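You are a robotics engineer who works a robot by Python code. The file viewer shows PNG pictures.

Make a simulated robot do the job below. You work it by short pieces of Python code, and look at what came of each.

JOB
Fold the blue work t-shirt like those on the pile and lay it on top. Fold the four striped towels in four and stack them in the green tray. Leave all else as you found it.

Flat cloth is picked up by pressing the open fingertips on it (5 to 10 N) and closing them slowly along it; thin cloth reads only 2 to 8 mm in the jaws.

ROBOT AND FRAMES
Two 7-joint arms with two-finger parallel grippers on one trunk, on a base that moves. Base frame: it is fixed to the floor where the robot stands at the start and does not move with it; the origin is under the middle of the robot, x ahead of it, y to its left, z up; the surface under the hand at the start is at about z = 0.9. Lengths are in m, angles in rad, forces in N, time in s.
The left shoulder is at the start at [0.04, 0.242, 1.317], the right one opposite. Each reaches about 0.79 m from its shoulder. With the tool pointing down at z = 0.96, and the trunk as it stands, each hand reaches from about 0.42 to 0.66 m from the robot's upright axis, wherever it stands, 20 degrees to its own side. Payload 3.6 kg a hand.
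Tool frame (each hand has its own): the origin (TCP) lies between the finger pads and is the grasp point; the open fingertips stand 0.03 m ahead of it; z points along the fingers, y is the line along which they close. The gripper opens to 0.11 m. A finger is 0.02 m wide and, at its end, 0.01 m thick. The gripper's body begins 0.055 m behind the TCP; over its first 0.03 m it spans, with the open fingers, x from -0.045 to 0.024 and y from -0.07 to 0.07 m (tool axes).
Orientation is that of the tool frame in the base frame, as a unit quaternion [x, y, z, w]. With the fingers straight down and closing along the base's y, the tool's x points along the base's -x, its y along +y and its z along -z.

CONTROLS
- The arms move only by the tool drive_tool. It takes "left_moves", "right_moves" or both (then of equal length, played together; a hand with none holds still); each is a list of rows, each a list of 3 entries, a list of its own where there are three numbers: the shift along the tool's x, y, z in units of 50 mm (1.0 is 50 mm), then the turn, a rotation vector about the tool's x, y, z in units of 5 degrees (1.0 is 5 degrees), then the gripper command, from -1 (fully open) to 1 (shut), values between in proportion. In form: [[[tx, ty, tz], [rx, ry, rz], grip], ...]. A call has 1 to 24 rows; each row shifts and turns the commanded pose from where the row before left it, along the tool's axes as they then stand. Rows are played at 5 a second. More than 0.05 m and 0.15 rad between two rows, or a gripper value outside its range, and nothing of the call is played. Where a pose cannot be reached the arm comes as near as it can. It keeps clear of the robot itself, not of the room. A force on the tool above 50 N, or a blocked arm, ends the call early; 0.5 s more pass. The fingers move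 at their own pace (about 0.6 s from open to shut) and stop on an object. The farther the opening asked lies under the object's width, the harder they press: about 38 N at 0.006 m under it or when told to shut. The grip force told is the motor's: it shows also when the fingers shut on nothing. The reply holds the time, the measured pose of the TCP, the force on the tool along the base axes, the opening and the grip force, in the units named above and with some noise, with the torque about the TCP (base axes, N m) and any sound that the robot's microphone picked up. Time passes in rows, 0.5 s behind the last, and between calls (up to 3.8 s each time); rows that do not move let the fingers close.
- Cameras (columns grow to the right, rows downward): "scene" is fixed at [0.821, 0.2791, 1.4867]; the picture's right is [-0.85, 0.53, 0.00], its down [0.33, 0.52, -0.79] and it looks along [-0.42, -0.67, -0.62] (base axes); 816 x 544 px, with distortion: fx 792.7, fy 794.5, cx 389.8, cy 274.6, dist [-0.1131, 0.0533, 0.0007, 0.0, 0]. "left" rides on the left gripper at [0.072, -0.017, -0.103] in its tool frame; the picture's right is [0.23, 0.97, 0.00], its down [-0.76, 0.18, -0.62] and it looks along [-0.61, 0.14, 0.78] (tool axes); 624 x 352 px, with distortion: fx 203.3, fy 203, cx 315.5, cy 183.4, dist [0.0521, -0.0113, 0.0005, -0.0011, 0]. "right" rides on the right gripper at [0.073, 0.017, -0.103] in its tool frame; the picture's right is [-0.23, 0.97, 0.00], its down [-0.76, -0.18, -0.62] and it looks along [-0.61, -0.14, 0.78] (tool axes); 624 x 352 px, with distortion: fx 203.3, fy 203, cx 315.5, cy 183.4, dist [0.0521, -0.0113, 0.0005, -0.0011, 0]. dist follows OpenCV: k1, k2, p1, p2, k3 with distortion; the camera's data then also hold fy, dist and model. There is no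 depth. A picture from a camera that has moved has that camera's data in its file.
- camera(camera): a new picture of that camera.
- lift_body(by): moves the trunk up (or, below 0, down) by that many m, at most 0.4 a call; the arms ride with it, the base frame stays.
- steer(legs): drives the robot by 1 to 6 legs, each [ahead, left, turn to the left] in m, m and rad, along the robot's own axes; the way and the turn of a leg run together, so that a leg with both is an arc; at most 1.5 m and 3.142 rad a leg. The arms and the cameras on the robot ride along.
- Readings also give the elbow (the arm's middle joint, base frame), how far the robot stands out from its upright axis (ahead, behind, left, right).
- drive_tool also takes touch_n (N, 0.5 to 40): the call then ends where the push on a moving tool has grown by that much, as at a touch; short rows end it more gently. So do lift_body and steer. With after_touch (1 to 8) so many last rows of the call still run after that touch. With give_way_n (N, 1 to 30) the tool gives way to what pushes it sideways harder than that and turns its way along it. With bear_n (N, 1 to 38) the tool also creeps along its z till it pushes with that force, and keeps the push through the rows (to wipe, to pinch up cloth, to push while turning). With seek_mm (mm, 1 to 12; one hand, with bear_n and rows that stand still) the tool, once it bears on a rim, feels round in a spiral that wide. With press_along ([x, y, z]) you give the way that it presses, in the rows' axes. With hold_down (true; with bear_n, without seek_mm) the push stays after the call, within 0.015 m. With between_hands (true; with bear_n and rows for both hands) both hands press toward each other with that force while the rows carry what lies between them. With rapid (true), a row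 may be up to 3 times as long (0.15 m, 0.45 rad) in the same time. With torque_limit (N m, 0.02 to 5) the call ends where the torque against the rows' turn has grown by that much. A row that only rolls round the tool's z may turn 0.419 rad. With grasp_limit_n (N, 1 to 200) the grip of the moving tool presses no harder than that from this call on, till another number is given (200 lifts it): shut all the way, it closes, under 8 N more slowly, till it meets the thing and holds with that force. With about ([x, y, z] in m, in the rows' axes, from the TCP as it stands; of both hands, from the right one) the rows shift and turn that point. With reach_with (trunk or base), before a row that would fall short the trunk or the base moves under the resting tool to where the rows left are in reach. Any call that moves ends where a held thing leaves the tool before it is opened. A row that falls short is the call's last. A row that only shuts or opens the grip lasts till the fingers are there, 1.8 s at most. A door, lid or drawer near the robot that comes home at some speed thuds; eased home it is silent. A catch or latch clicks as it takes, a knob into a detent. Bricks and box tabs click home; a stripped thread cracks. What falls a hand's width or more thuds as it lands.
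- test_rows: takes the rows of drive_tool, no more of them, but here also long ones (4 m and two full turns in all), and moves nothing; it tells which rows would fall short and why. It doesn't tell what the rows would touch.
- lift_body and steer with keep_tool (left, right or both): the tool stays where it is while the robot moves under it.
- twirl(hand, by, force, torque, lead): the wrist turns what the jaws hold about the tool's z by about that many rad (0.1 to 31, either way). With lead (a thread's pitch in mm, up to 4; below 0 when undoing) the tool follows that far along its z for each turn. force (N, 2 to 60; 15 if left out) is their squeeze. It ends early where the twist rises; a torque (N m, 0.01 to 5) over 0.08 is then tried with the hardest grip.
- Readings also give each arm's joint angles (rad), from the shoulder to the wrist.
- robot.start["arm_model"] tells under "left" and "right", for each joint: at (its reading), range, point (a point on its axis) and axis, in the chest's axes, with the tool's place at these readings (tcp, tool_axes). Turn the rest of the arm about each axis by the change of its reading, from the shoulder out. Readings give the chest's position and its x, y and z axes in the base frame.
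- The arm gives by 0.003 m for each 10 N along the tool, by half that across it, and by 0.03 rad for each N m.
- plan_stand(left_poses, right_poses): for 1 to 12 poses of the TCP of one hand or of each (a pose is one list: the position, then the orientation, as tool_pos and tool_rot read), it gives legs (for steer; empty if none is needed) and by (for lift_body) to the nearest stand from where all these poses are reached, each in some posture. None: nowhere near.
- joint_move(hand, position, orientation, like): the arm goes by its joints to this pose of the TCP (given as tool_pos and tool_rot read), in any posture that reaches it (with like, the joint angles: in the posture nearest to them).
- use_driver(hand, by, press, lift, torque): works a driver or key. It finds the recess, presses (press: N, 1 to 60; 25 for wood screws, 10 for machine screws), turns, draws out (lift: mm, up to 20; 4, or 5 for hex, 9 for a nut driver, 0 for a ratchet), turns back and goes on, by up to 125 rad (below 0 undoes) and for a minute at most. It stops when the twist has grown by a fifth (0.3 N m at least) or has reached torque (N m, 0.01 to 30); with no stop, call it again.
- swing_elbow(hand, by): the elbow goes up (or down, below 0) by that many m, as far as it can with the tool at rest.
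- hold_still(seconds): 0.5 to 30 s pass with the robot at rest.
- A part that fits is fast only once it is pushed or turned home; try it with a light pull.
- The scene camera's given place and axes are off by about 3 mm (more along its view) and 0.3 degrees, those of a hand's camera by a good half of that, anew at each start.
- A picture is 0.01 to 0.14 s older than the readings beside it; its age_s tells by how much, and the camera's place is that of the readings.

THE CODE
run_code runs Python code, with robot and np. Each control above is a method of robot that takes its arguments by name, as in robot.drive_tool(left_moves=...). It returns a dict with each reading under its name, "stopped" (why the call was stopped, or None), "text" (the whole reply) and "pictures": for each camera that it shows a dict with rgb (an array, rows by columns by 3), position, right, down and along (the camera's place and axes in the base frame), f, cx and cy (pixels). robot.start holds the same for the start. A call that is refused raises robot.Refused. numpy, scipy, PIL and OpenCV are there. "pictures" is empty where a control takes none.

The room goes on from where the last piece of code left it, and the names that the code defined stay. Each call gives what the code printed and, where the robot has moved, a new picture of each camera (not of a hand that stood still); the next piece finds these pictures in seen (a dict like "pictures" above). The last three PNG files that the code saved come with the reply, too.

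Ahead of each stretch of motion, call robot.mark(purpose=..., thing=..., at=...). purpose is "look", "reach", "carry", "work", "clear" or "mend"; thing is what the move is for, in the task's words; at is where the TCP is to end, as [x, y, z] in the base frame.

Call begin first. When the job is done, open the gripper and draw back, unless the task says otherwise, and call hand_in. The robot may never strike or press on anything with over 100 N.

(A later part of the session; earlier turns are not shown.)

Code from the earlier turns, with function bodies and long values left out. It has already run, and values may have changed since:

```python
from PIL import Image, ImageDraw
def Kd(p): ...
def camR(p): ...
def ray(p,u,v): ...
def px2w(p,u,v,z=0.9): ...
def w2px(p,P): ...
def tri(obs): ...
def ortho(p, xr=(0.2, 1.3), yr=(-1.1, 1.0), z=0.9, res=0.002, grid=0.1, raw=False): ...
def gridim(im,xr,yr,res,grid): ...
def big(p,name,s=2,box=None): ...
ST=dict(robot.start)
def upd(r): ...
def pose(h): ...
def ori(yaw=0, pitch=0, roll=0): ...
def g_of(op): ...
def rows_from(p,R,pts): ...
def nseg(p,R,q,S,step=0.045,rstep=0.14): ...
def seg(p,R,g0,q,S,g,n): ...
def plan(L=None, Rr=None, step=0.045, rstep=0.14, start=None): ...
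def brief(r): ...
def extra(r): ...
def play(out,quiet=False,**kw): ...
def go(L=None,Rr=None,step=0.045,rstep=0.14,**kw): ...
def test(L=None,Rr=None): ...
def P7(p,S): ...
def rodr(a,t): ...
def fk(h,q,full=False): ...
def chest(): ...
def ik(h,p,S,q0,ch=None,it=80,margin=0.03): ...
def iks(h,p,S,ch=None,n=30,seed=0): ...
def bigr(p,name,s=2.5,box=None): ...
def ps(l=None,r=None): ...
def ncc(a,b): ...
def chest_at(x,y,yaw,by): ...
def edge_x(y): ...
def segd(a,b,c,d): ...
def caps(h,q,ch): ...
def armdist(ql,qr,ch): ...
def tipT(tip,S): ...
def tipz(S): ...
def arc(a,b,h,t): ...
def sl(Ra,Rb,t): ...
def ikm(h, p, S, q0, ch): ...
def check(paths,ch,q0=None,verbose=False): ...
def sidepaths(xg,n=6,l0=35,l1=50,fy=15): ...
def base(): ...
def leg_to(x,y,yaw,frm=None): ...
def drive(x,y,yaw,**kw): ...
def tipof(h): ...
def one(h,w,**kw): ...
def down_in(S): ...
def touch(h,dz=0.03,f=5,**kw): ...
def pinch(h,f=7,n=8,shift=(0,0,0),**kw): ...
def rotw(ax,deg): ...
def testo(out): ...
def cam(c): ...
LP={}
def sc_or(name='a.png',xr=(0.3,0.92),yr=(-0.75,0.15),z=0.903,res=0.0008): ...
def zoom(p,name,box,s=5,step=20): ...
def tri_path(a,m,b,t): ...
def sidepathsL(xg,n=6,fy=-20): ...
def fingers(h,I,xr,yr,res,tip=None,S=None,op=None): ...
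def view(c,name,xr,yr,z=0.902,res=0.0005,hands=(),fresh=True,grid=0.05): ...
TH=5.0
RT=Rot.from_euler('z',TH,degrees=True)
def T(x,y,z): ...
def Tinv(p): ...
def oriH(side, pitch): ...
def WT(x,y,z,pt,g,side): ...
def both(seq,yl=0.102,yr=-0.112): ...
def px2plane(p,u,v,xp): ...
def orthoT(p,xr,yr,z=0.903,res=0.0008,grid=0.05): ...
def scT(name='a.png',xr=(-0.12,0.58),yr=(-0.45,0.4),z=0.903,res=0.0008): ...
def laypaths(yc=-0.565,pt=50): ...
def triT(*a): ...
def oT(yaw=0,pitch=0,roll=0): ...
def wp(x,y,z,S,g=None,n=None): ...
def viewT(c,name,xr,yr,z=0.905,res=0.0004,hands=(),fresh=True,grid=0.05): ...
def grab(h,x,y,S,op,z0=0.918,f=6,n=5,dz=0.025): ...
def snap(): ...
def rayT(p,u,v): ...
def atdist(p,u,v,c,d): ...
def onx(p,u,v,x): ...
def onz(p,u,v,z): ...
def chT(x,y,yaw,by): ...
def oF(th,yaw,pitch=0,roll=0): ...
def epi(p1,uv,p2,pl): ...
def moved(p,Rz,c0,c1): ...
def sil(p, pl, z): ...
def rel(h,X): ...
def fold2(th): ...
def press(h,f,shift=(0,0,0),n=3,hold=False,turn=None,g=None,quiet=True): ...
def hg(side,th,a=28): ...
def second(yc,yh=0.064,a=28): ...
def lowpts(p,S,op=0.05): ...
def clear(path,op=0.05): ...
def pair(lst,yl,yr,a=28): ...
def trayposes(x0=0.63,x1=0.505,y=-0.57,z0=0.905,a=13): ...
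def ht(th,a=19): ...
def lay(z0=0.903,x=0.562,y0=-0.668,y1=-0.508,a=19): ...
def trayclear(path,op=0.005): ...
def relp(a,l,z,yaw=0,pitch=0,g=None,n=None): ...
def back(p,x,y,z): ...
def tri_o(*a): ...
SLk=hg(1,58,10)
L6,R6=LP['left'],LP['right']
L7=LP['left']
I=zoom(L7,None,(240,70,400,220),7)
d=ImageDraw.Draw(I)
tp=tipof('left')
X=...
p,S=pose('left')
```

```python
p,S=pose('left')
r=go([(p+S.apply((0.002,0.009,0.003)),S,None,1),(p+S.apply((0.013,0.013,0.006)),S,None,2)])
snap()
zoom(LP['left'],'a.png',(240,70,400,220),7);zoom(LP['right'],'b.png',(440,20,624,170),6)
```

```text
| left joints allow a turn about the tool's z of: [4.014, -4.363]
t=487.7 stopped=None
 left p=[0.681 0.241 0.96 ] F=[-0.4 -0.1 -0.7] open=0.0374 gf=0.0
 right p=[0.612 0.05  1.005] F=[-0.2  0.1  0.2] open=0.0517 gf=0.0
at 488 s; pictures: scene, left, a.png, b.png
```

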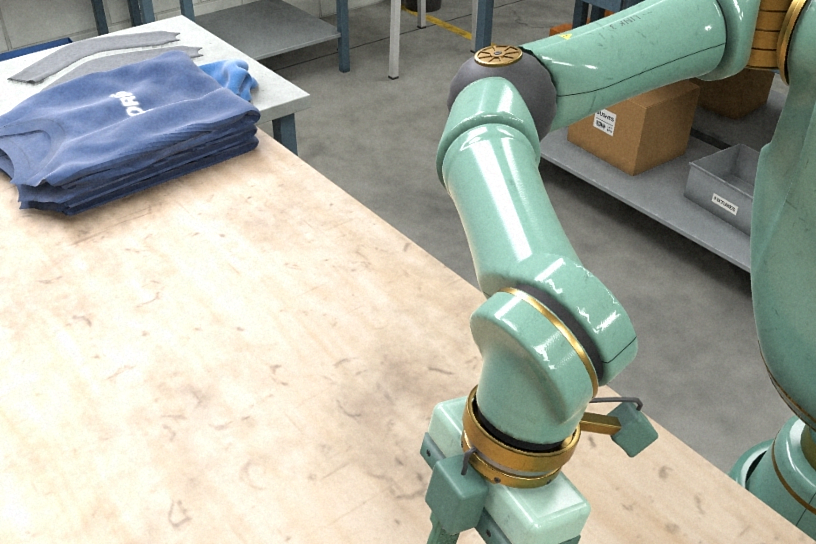

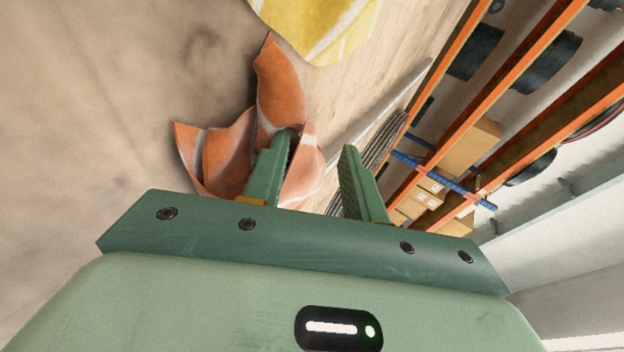

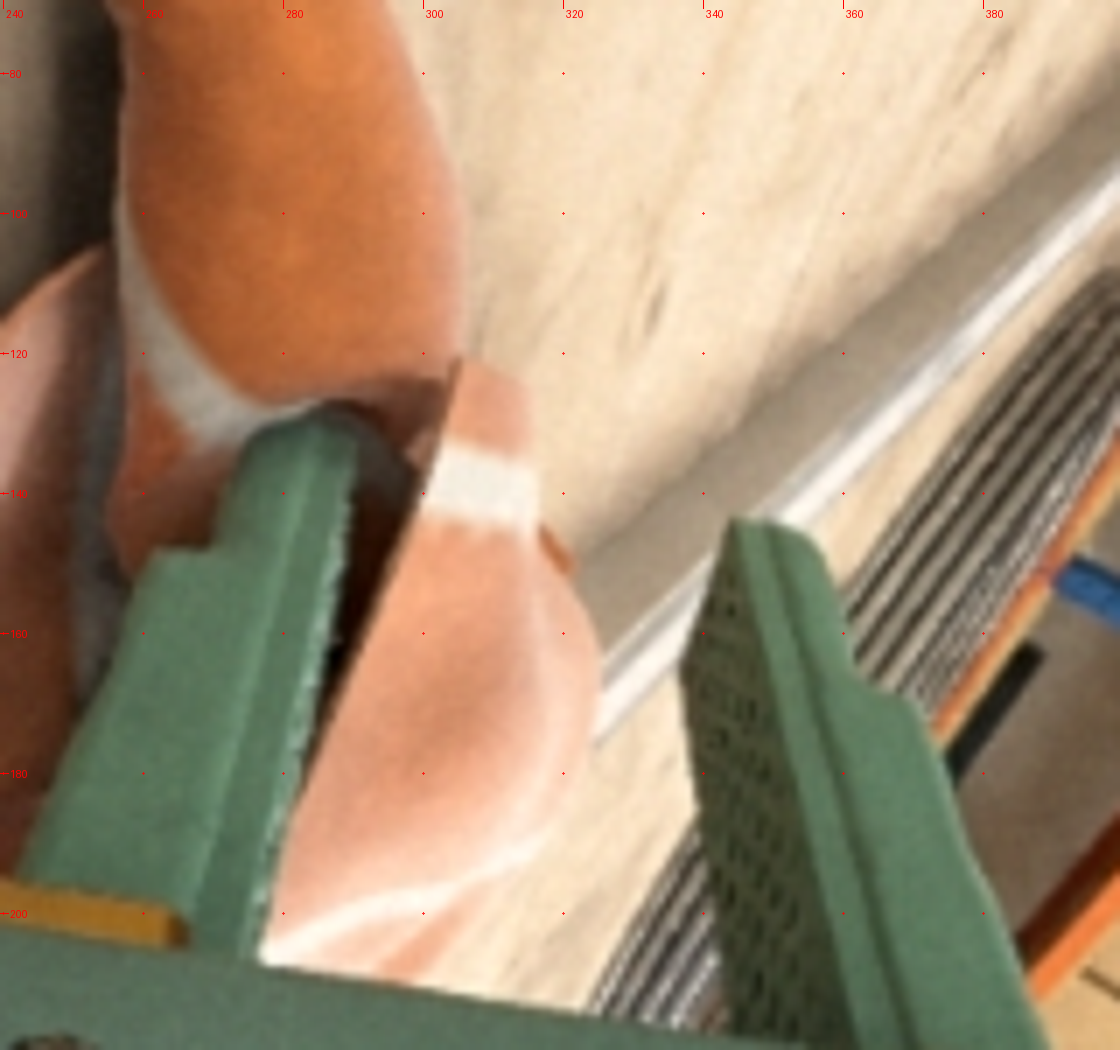

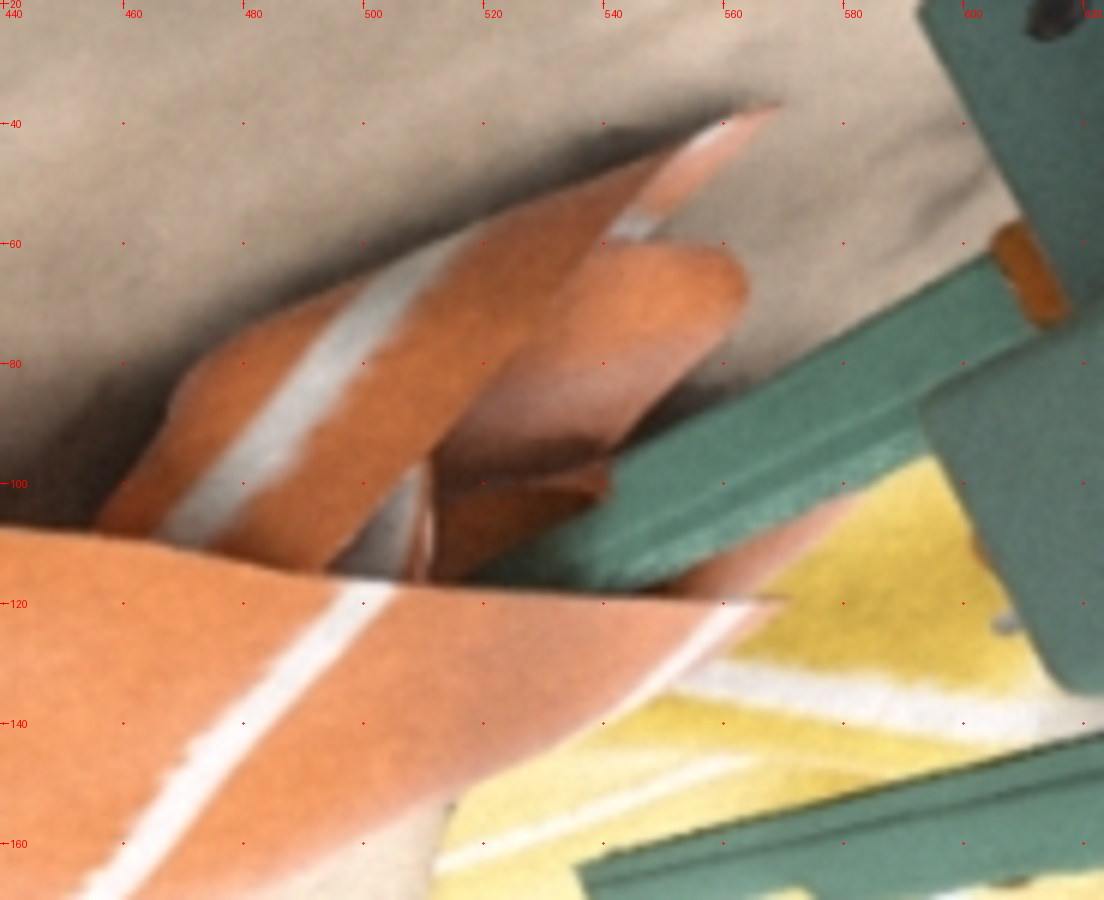

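```python
L8,R8=LP['left'],LP['right'];S=pose('left')[1]
print('pred lower tip',[np.round(np.ravel(w2px(R8,tipof('left')+S.apply([a,b,0]))),0) for a in(-0.01,0.01) for b in(-0.0187,-0.0287)])
print('pred upper tip',[np.round(np.ravel(w2px(R8,tipof('left')+S.apply([a,b,0]))),0) for a in(-0.01,0.01) for b in(0.0187,0.0287)])
for off in((0,0),(-7,3),(-12,9)):
    X=triT((L8,306,121),(R8,570+off[0],119.5+off[1]));print(' K1',rel('left',X))
    X=triT((L8,301,138),(R8,561+off[0],120+off[1]));print(' s1',rel('left',X))
    X=triT((L8,277,206),(R8,501+off[0],116+off[1]));print(' s2',rel('left',X))
print(Tinv(tipof('left')))
zoom(L8,'a.png',(265,110,325,170),16,10)
```

```text
pred lower tip [array([508., 134.]), array([505., 125.]), array([531., 128.]), array([527., 119.])]
pred upper tip [array([523., 170.]), array([528., 180.]), array([547., 165.]), array([551., 175.])]
[0.382 0.538 0.939] [2.8 2. ]
 K1 [ 0.026 -0.013 -0.017]
[0.378 0.529 0.941] [2.8 2. ]
 s1 [ 0.016 -0.014 -0.02 ]
[0.356 0.48  0.942] [7.8 6.3]
 s2 [-0.035 -0.025 -0.03 ]
[0.386 0.536 0.937] [2.5 1.8]
 K1 [ 0.024 -0.013 -0.012]
[0.381 0.527 0.939] [2.5 1.8]
 s1 [ 0.014 -0.014 -0.016]
[0.358 0.477 0.94 ] [7.3 6. ]
 s2 [-0.038 -0.025 -0.027]
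[0.39  0.534 0.937] [0.3 0.2]
 K1 [ 0.023 -0.011 -0.008]
[0.385 0.524 0.939] [0.3 0.2]
 s1 [ 0.013 -0.012 -0.012]
[0.362 0.473 0.94 ] [4.8 3.9]
 s2 [-0.041 -0.024 -0.024]
[0.4   0.51  0.944]
at 488 s; pictures: a.png
```

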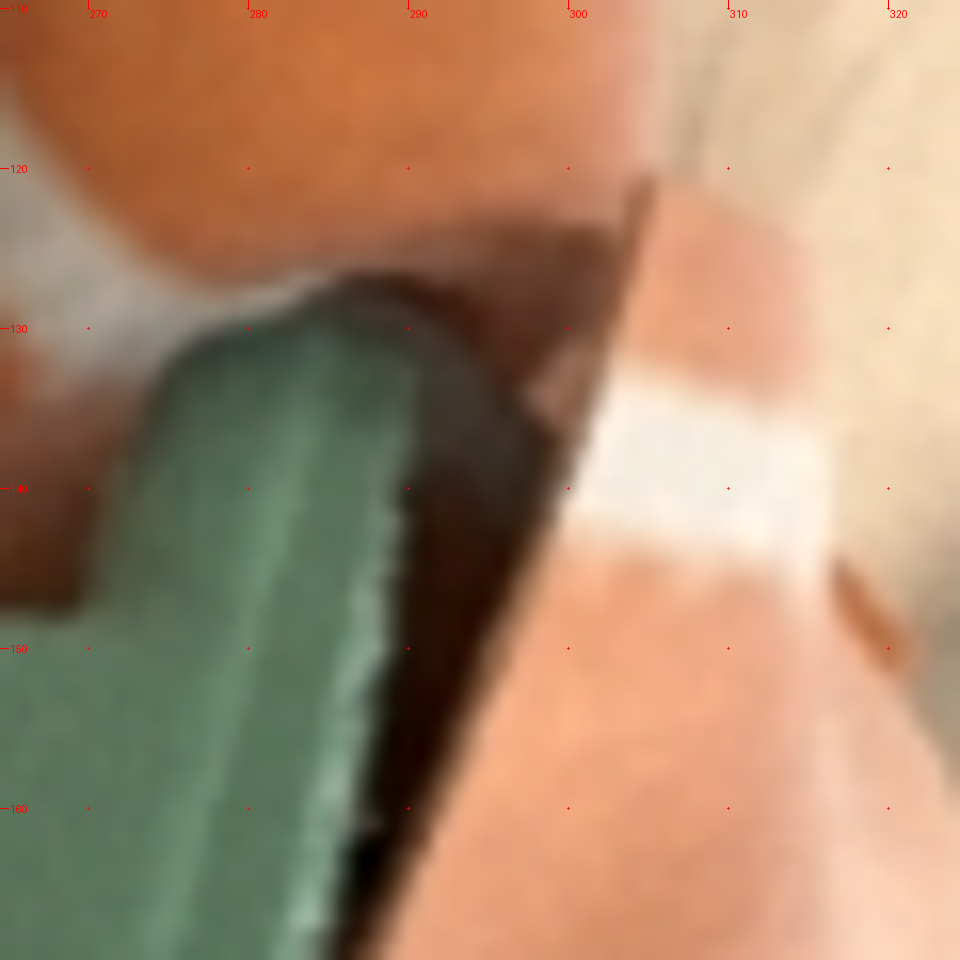

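```python
p,S=pose('left')
r=go([(p+S.apply((0.002,0.0,0.001)),S,1.0,3),(None,None,1.0,1),(p+RT.apply([-0.008,-0.005,0.025]),S,1.0,2)])
snap()
zoom(LP['left'],'a.png',(220,50,400,220),6)
viewT('right','b.png',(0.24,0.42),(0.28,0.52),0.905,0.00024,('right',),fresh=False)
```

```text
| left joints allow a turn about the tool's z of: [4.014, -4.189]
t=494.9 stopped=None
 left p=[0.673 0.235 0.985] F=[-0.5  0.1 -0.7] open=0.0020 gf=38.3
 right p=[0.611 0.049 1.005] F=[-0.4  0.   0.3] open=0.0517 gf=0.0
at 495 s; pictures: scene, left, a.png, b.png
```

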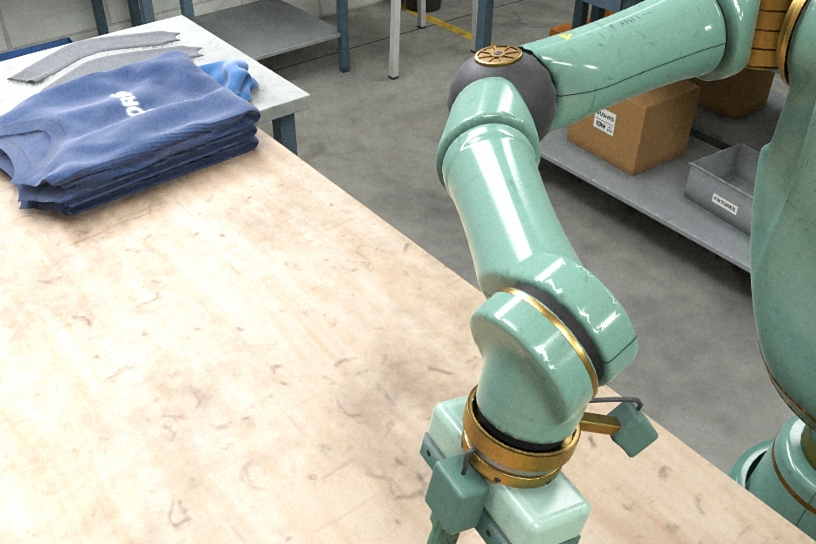

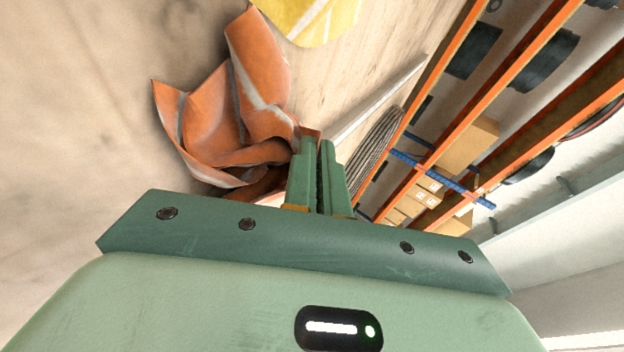

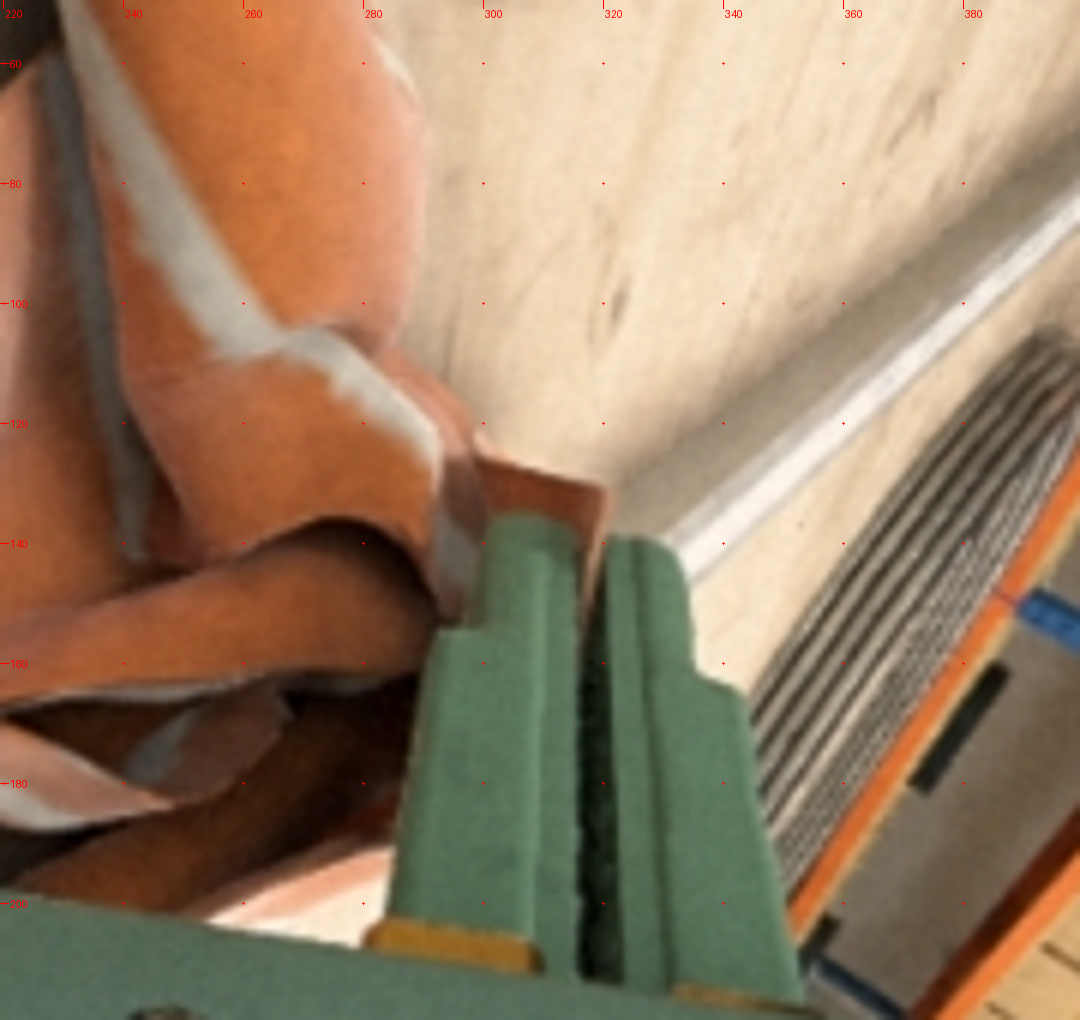

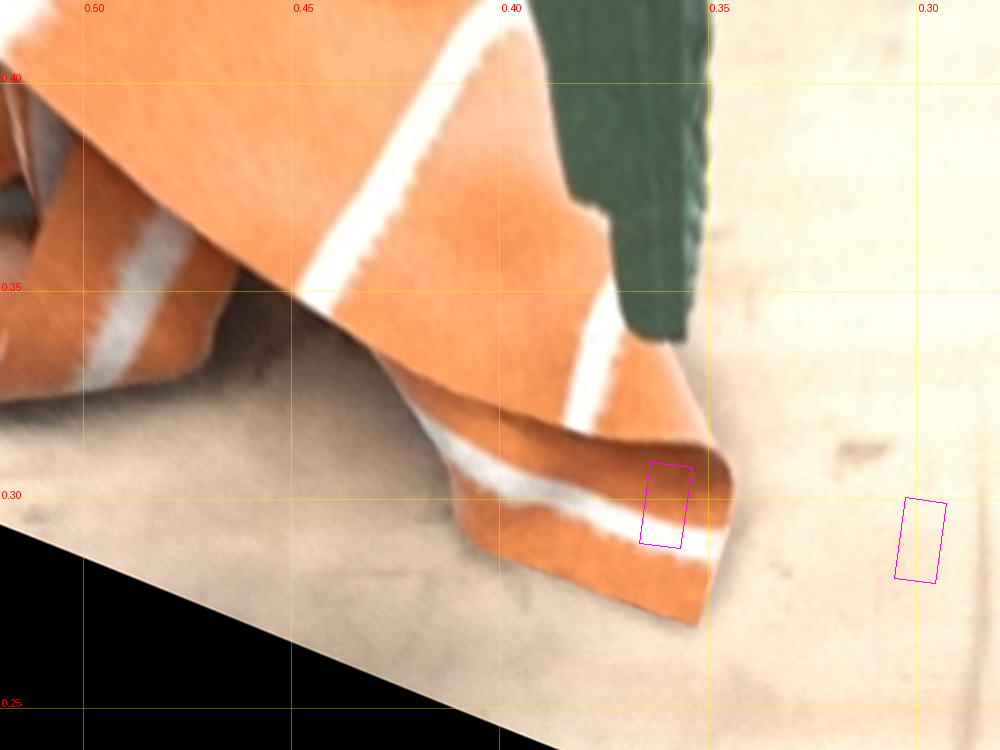

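```python
SRo=oT(-20,6)
W=[wp(0.293,0.376,0.94,SRo,g_of(0.045)),wp(0.296,0.378,0.913,SRo,g_of(0.045),2)]
t=test(None,W)
QN={'left':np.array(ST['left_joint angles']),'right':np.array(ST['right_joint angles'])}
print(check(plan([(None,None,None)]*2,W),chest(),QN))
robot.mark(purpose='reach',thing='orange towel corner',at=[float(v) for v in wp(0.296,0.378,0.902,SRo)[0]])
r=go(None,W,quiet=True)
snap();zoom(LP['right'],'a.png',(230,60,420,200),6)
```

```text
every row is in reach
({'left': 0.0, 'right': 0.0001}, 0.015, 1.155, 0.41)
at 496 s; pictures: scene, right, a.png
```

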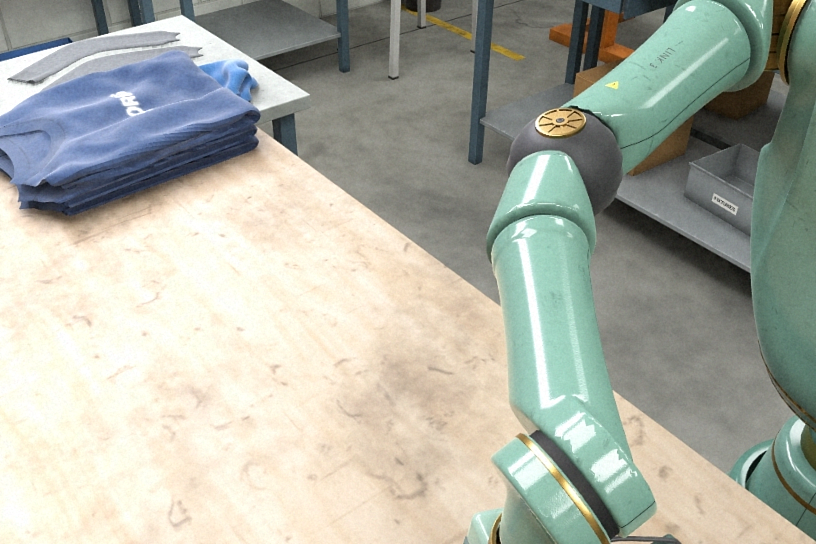

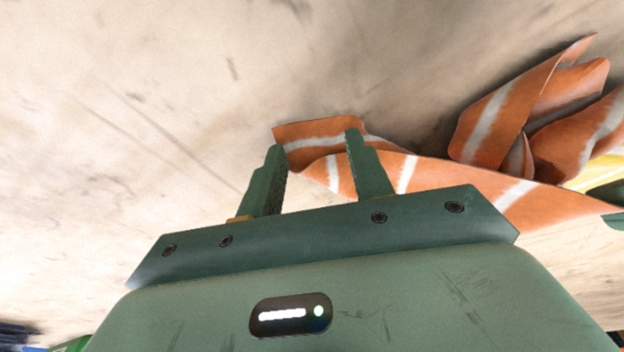

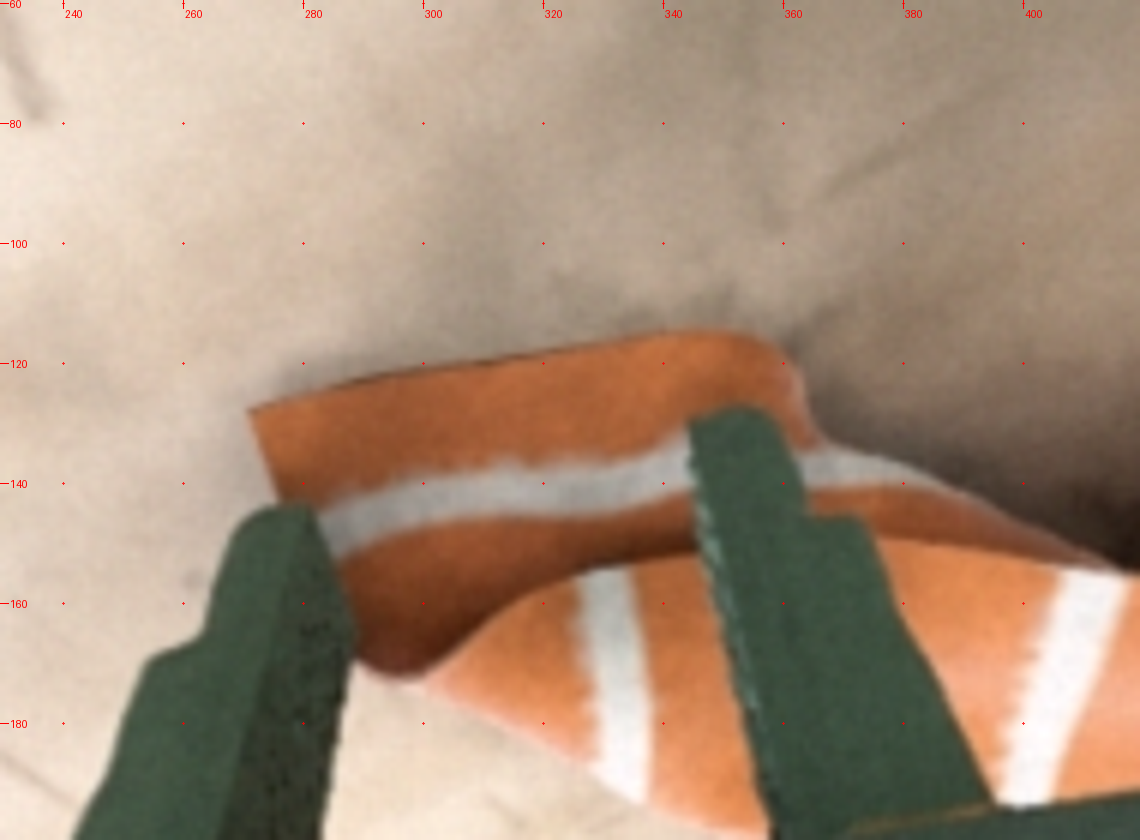

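```python
viewT('right','a.png',(0.25,0.35),(0.33,0.44),0.903,0.00012,('right',),fresh=False,grid=0.01)
```

```text
at 496 s; pictures: a.png
```

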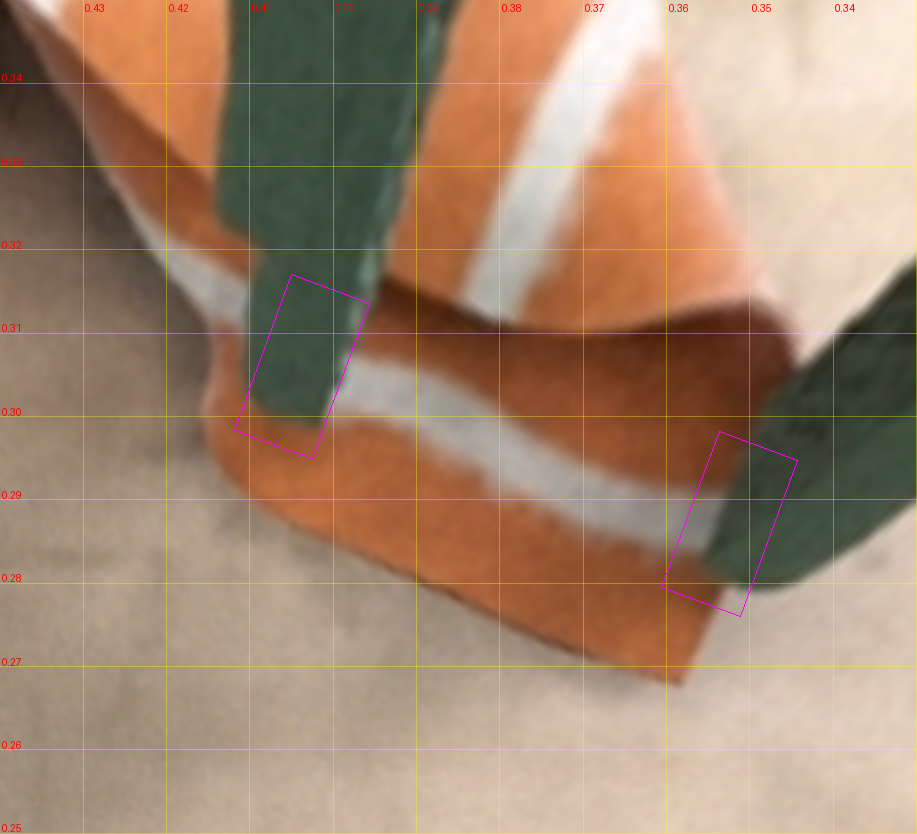

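```python
p,S=pose('right')
r=go(None,[(p+RT.apply([-0.003,0.003,-0.018]),S,None)],step=0.006,touch_n=4,quiet=True);print(Tinv(tipof('right')),r['right_wrist_force'])
r=pinch('right',8,7)
p,S=pose('right')
r=go(None,[(p+[0,0,0.03],S,1.0,2)])
snap();zoom(LP['right'],'a.png',(230,60,420,200),6)
```

```text
[0.295 0.38  0.902] [0.0, 0.0, 1.6]
  | right joints allow a turn about the tool's z of: [1.222, -4.712]
t=500.9 stopped=None
 left p=[0.673 0.235 0.985] F=[-0.5  0.1 -0.6] open=0.0020 gf=38.1
 right p=[0.611 0.1   0.931] F=[0.2 1.1 8.3] open=0.0024 gf=37.9
  | right joints allow a turn about the tool's z of: [1.222, -4.712]
t=501.7 stopped=None
 left p=[0.674 0.235 0.985] F=[-0.5  0.1 -0.5] open=0.0020 gf=38.8
 right p=[0.611 0.101 0.959] F=[-0.4  0.2  0.3] open=0.0024 gf=37.9
at 502 s; pictures: scene, right, a.png
```

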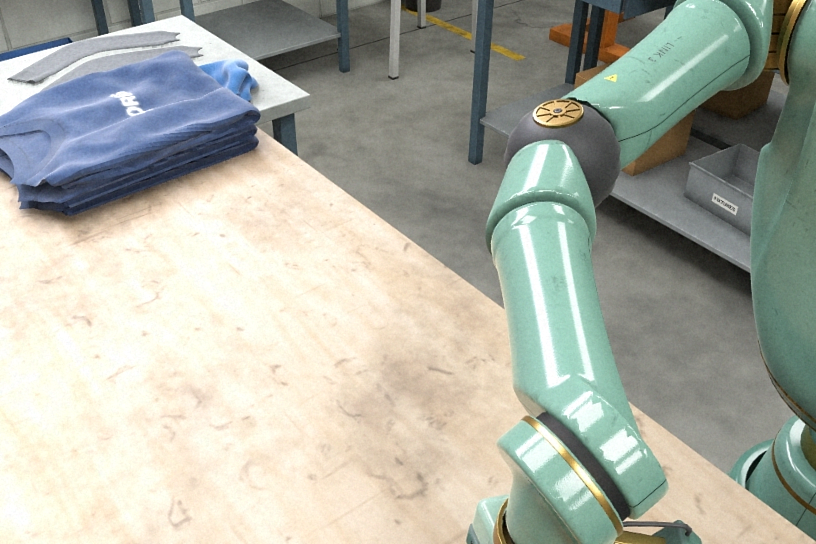

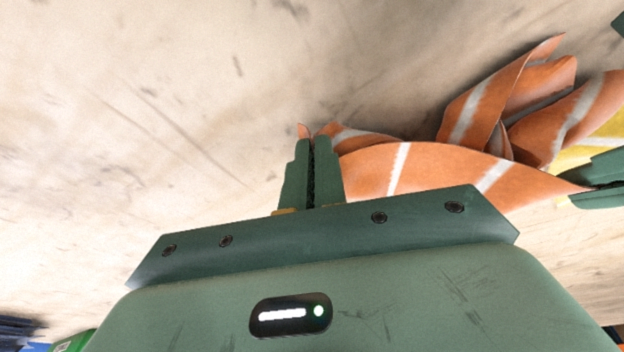

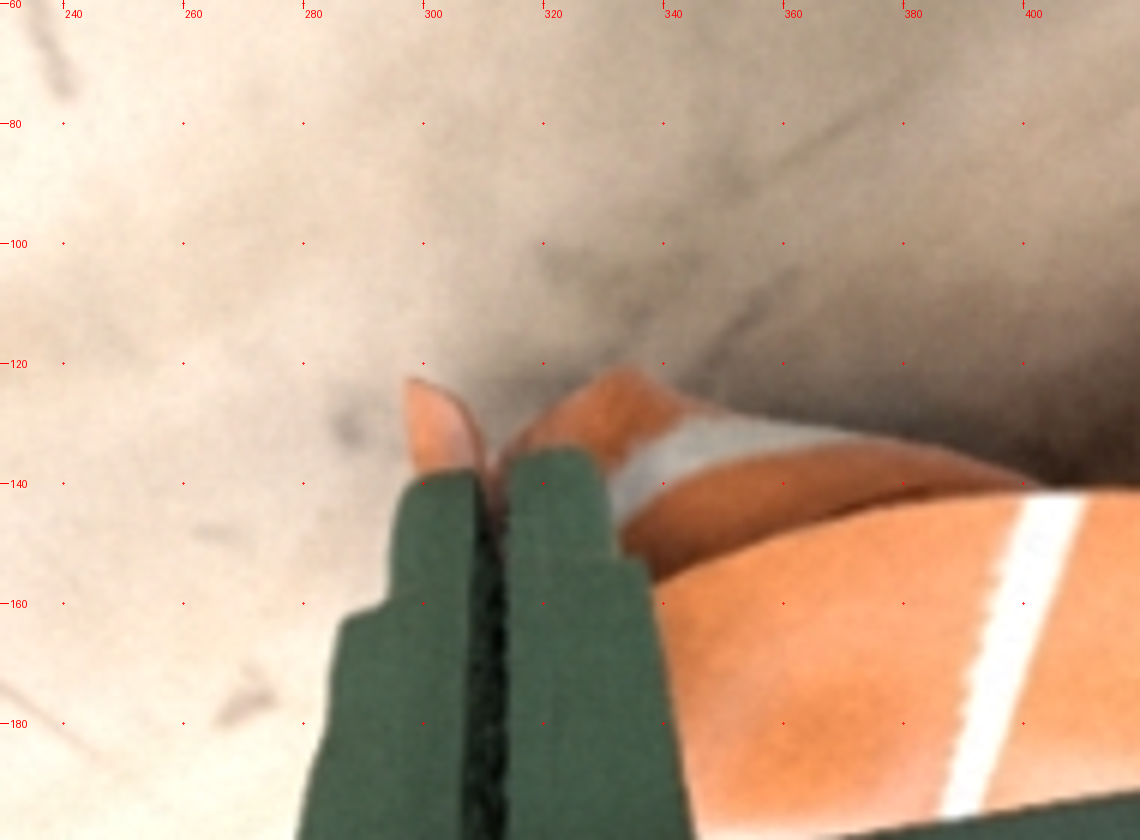

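```python
QN={'left':np.array(ST['left_joint angles']),'right':np.array(ST['right_joint angles'])}
bT=Tinv(np.r_[base()[:2],0.9]);print(bT)
yc=0.40
L=[wp(0.33,0.51,1.06,hg(1,38,12)),wp(0.23,0.505,1.18,hg(1,15,14)),wp(0.16,yc+0.105,1.285,hg(1,0,15))]
Rr=[wp(0.28,0.35,1.03,oT(20,8)),wp(0.22,0.315,1.15,oT(60,10)),wp(0.16,yc-0.105,1.255,oT(90,12))]
out=plan(L,Rr);print(len(out['left']),check(out,chest(),QN));t=test(L,Rr)
for bxx in(-0.33,-0.37):
  for by in(-0.085,-0.02):
    ch=chT(bxx,-0.045,0,by);dx=bxx-bT[0]
    st={'left':(*wp(0.16+dx,0.06,1.285,hg(1,0,15))[:2],1.0),'right':(*wp(0.16+dx,-0.15,1.255,oT(90,12))[:2],1.0)}
    q0={h:ikm(h,out[h][-1][0],out[h][-1][1],QN[h],chest())[0] for h in st}
    Lz=[wp(0.09,0.065,1.265,hg(1,0,15)),wp(0.28,0.065,1.065,hg(1,-5,15)),wp(0.2,0.065,1.0,hg(1,12,15)),wp(0.12,0.065,0.913,hg(1,27,15)),wp(0.06,0.065,0.913,hg(1,15,15))]
    Rz_=[wp(0.09,-0.155,1.235,hg(-1,0,12)),wp(0.28,-0.155,1.035,hg(-1,-5,12)),wp(0.22,-0.155,0.98,hg(-1,12,12)),wp(0.15,-0.155,0.913,hg(-1,27,12)),wp(0.06,-0.155,0.913,hg(-1,15,12))]
    print(bxx,by,check(plan(Lz,Rz_,start=st),ch,q0))
```

```text
[-0.29   0.396  0.9  ]
15 ({'left': 0.011, 'right': 0.0002}, 0.018, 1.169, 0.03)
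left hand would fall short: row 3 (row 3: joint 5 at its end (1 is at the shoulder); short by 0.006 m and 0.017 rad; another posture of the arm reaches the last pose; with reach_with the robot looks for a place from which the rows are in reach)
-0.33 -0.085 ({'left': 0.005, 'right': 0.0002}, 0.175, 1.125, 0.03)
-0.33 -0.02 ({'left': 0.0002, 'right': 0.0002}, 0.175, 1.169, 0.21)
-0.37 -0.085 ({'left': 0.0063, 'right': 0.0065}, 0.175, 1.128, 0.03)
-0.37 -0.02 ({'left': 0.0245, 'right': 0.0269}, 0.175, 1.166, 0.22)
at 502 s; pictures: scene
```

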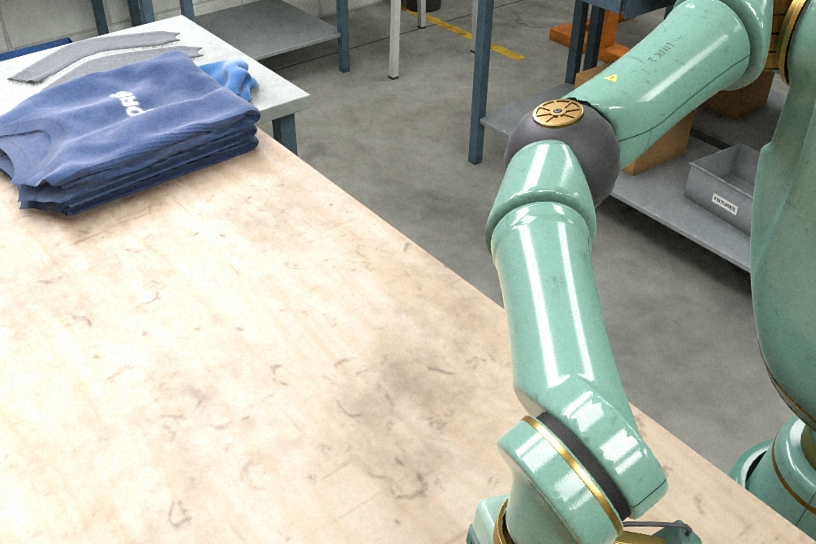

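```python
L=[wp(0.33,0.51,1.06,hg(1,38,12)),wp(0.22,0.505,1.18,hg(1,20,16)),wp(0.135,yc+0.108,1.28,hg(1,12,20))]
Rr=[wp(0.28,0.35,1.03,oT(20,8)),wp(0.21,0.315,1.15,oT(60,10)),wp(0.135,yc-0.105,1.25,hg(-1,8,14))]
out=plan(L,Rr);print(check(out,chest(),QN));t=test(L,Rr)
if 'every row' in t['text']:
    robot.mark(purpose='carry',thing='orange towel',at=[float(v) for v in T(0.08,-0.04,1.29)])
    r=play(out)
    snap()
    Image.fromarray(LP['left']['rgb']).resize((1248,704),Image.BICUBIC).save('a.png')
```

```text
({'left': 0.0002, 'right': 0.0002}, 0.018, 1.169, 0.19)
every row is in reach
  | left joints allow a turn about the tool's z of: [3.84, -3.316] | right joints allow a turn about the tool's z of: [3.142, -3.84]
t=505.1 stopped=None
 left p=[0.436 0.222 1.308] F=[-0.1 -0.1 -1.3] open=0.0020 gf=37.6
 right p=[ 0.458 -0.006  1.279] F=[-0.1  1.1  0.4] open=0.0024 gf=37.9
at 507 s; pictures: scene, right, left, a.png
```

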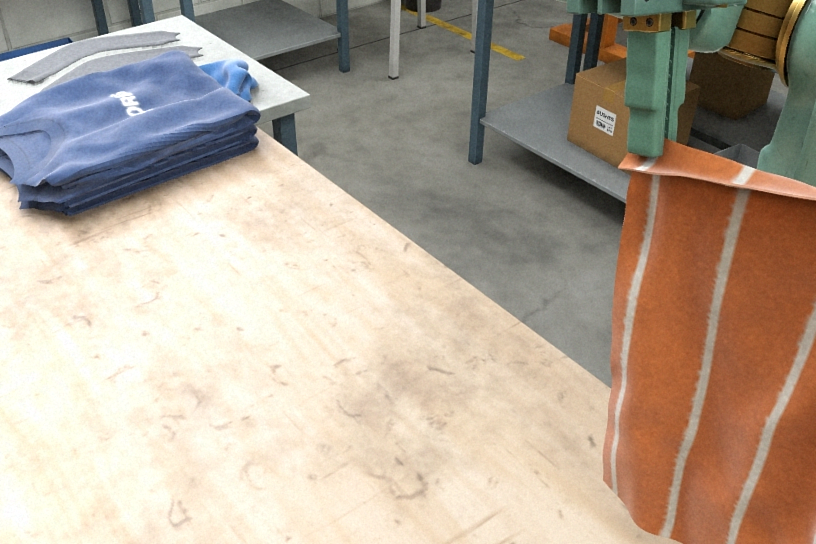

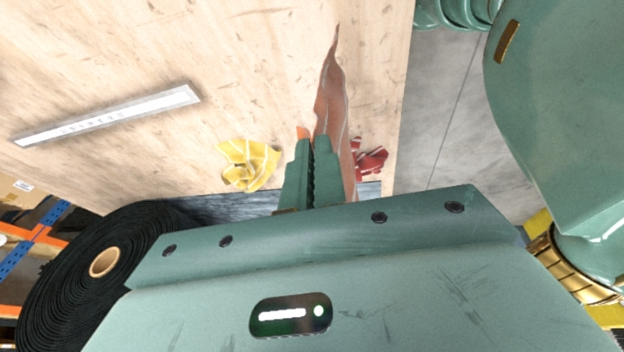

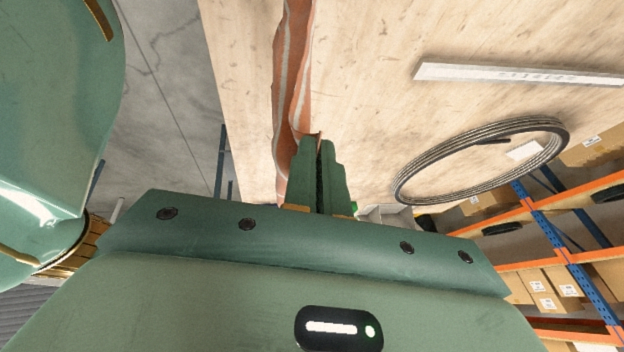

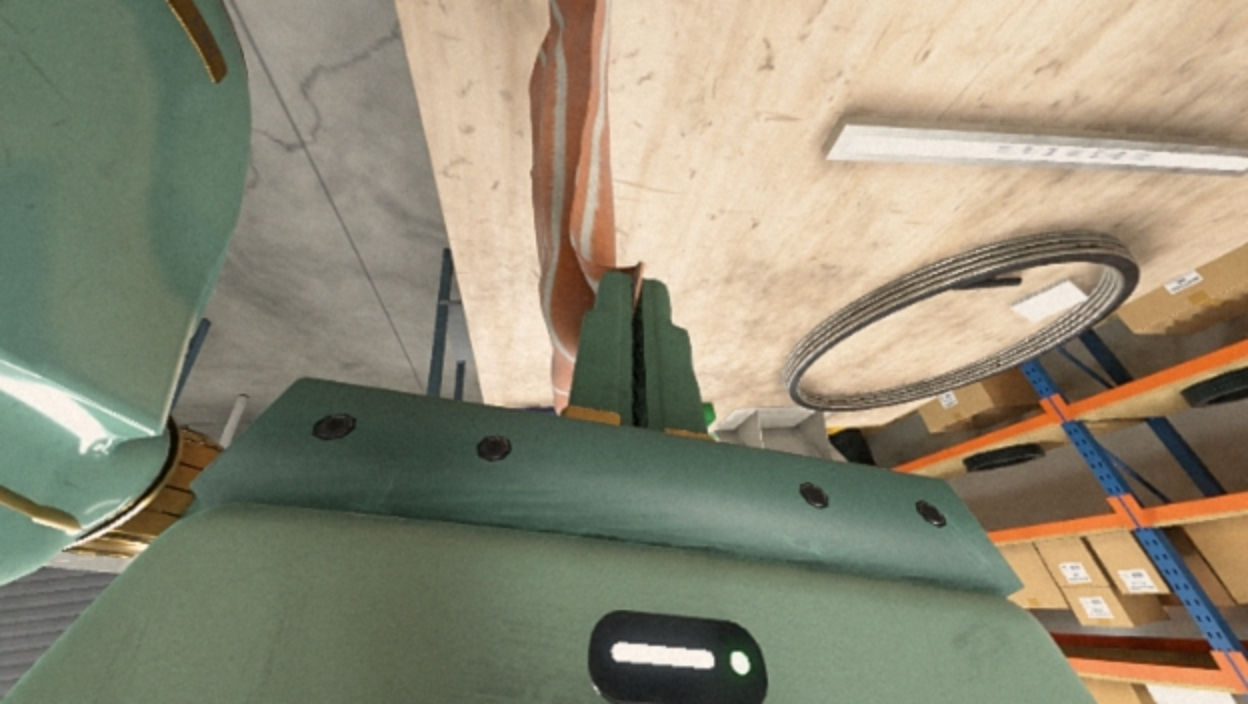

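```python
P6=dict(LP)
b=T(-0.345,-0.045,0.9);r=drive(b[0],b[1],TH)
snap()
print(Tinv(np.r_[base()[:2],0.9]),Tinv(tipof('left')),Tinv(tipof('right')))
zoom(LP['scene'],'a.png',(300,0,600,400),2.8)
```

```text
t=512.4 stopped=None
 left p=[ 0.419 -0.227  1.308] F=[-0.1  0.  -0.7] open=0.0020 gf=37.9
 right p=[ 0.441 -0.455  1.279] F=[-0.1  0.2  0.4] open=0.0024 gf=38.1
 base [ 0.012 -0.382] 4.4
[-0.346 -0.047  0.9  ] [0.078 0.062 1.28 ] [ 0.078 -0.15   1.25 ]
at 513 s; pictures: scene, right, left, a.png
```

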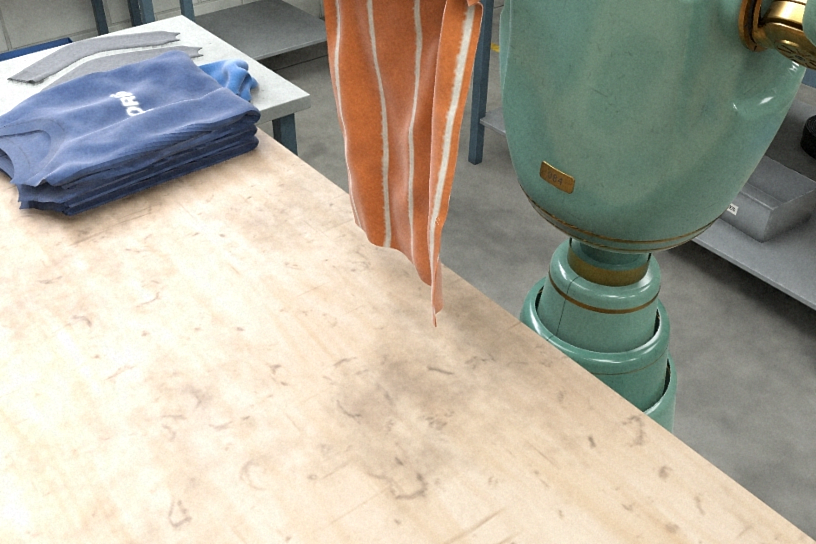

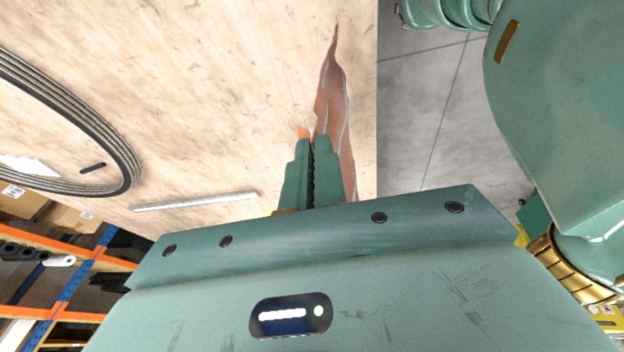

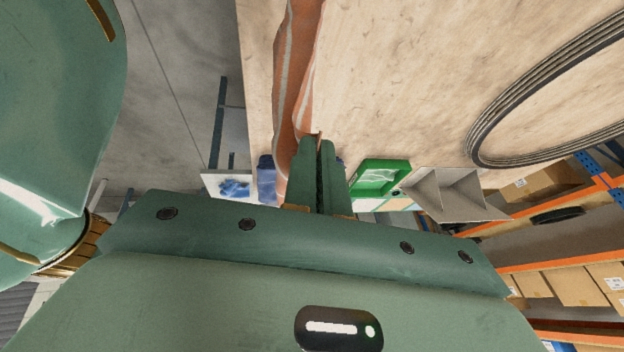

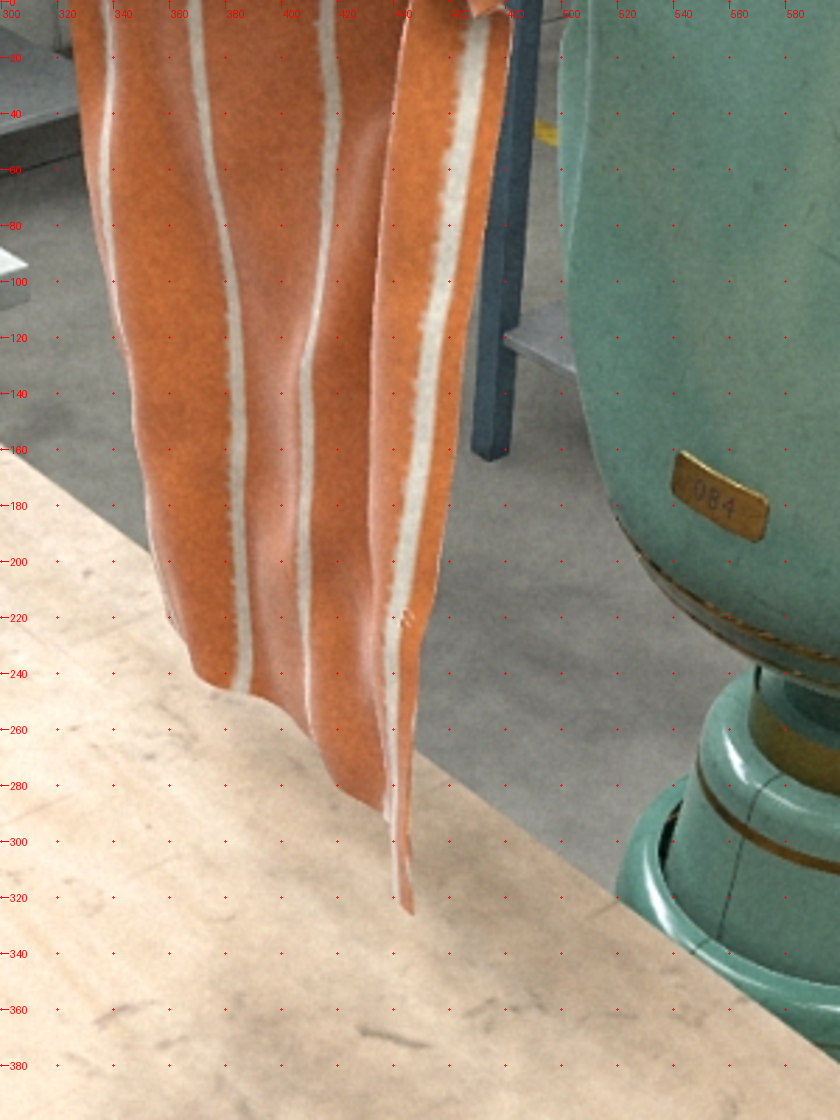

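```python
Sc,Rc,Lc=LP['scene'],LP['right'],LP['left']
triT((Sc,360,221),(Rc,338,24))
print([onz(Sc,447,326,z).round(3) for z in(0.92,0.935,0.95)])
QN={'left':np.array(ST['left_joint angles']),'right':np.array(ST['right_joint angles'])}
Lz=[wp(0.085,0.066,1.262,hg(1,5,2),None,3),wp(0.262,0.067,1.067,hg(1,0,0),None,9)]
Rz_=[wp(0.085,-0.154,1.234,hg(-1,3,6)),wp(0.262,-0.155,1.04,hg(-1,0,4))]
print(check(plan(Lz,Rz_),chest(),QN));t=test(Lz,Rz_)
```

```text
[ 0.064 -0.129  0.938] [4.9 3.7]
[array([0.085, 0.071, 0.92 ]), array([0.096, 0.083, 0.935]), array([0.108, 0.096, 0.95 ])]
({'left': 0.001, 'right': 0.0002}, 0.132, 1.21, 0.03)
every row is in reach
at 513 s; pictures: scene
```

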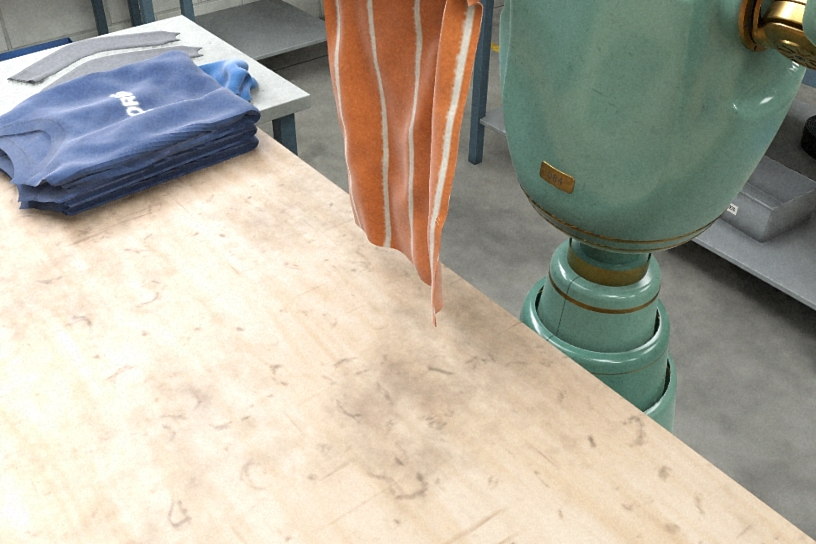

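```python
robot.mark(purpose='work',thing='orange towel',at=[float(v) for v in T(0.262,-0.045,1.09)])
r=go(Lz[:1],Rz_[:1])
snap()
zoom(LP['scene'],'a.png',(300,0,600,400),2.8)
```

```text
| left joints allow a turn about the tool's z of: [3.491, -2.793] | right joints allow a turn about the tool's z of: [2.967, -3.665]
t=514.5 stopped=None
 left p=[ 0.429 -0.231  1.292] F=[-0.1  0.2 -0.3] open=0.0020 gf=38.5
 right p=[ 0.45  -0.454  1.264] F=[-0.2  0.3  0.1] open=0.0024 gf=37.7
at 515 s; pictures: scene, right, left, a.png
```

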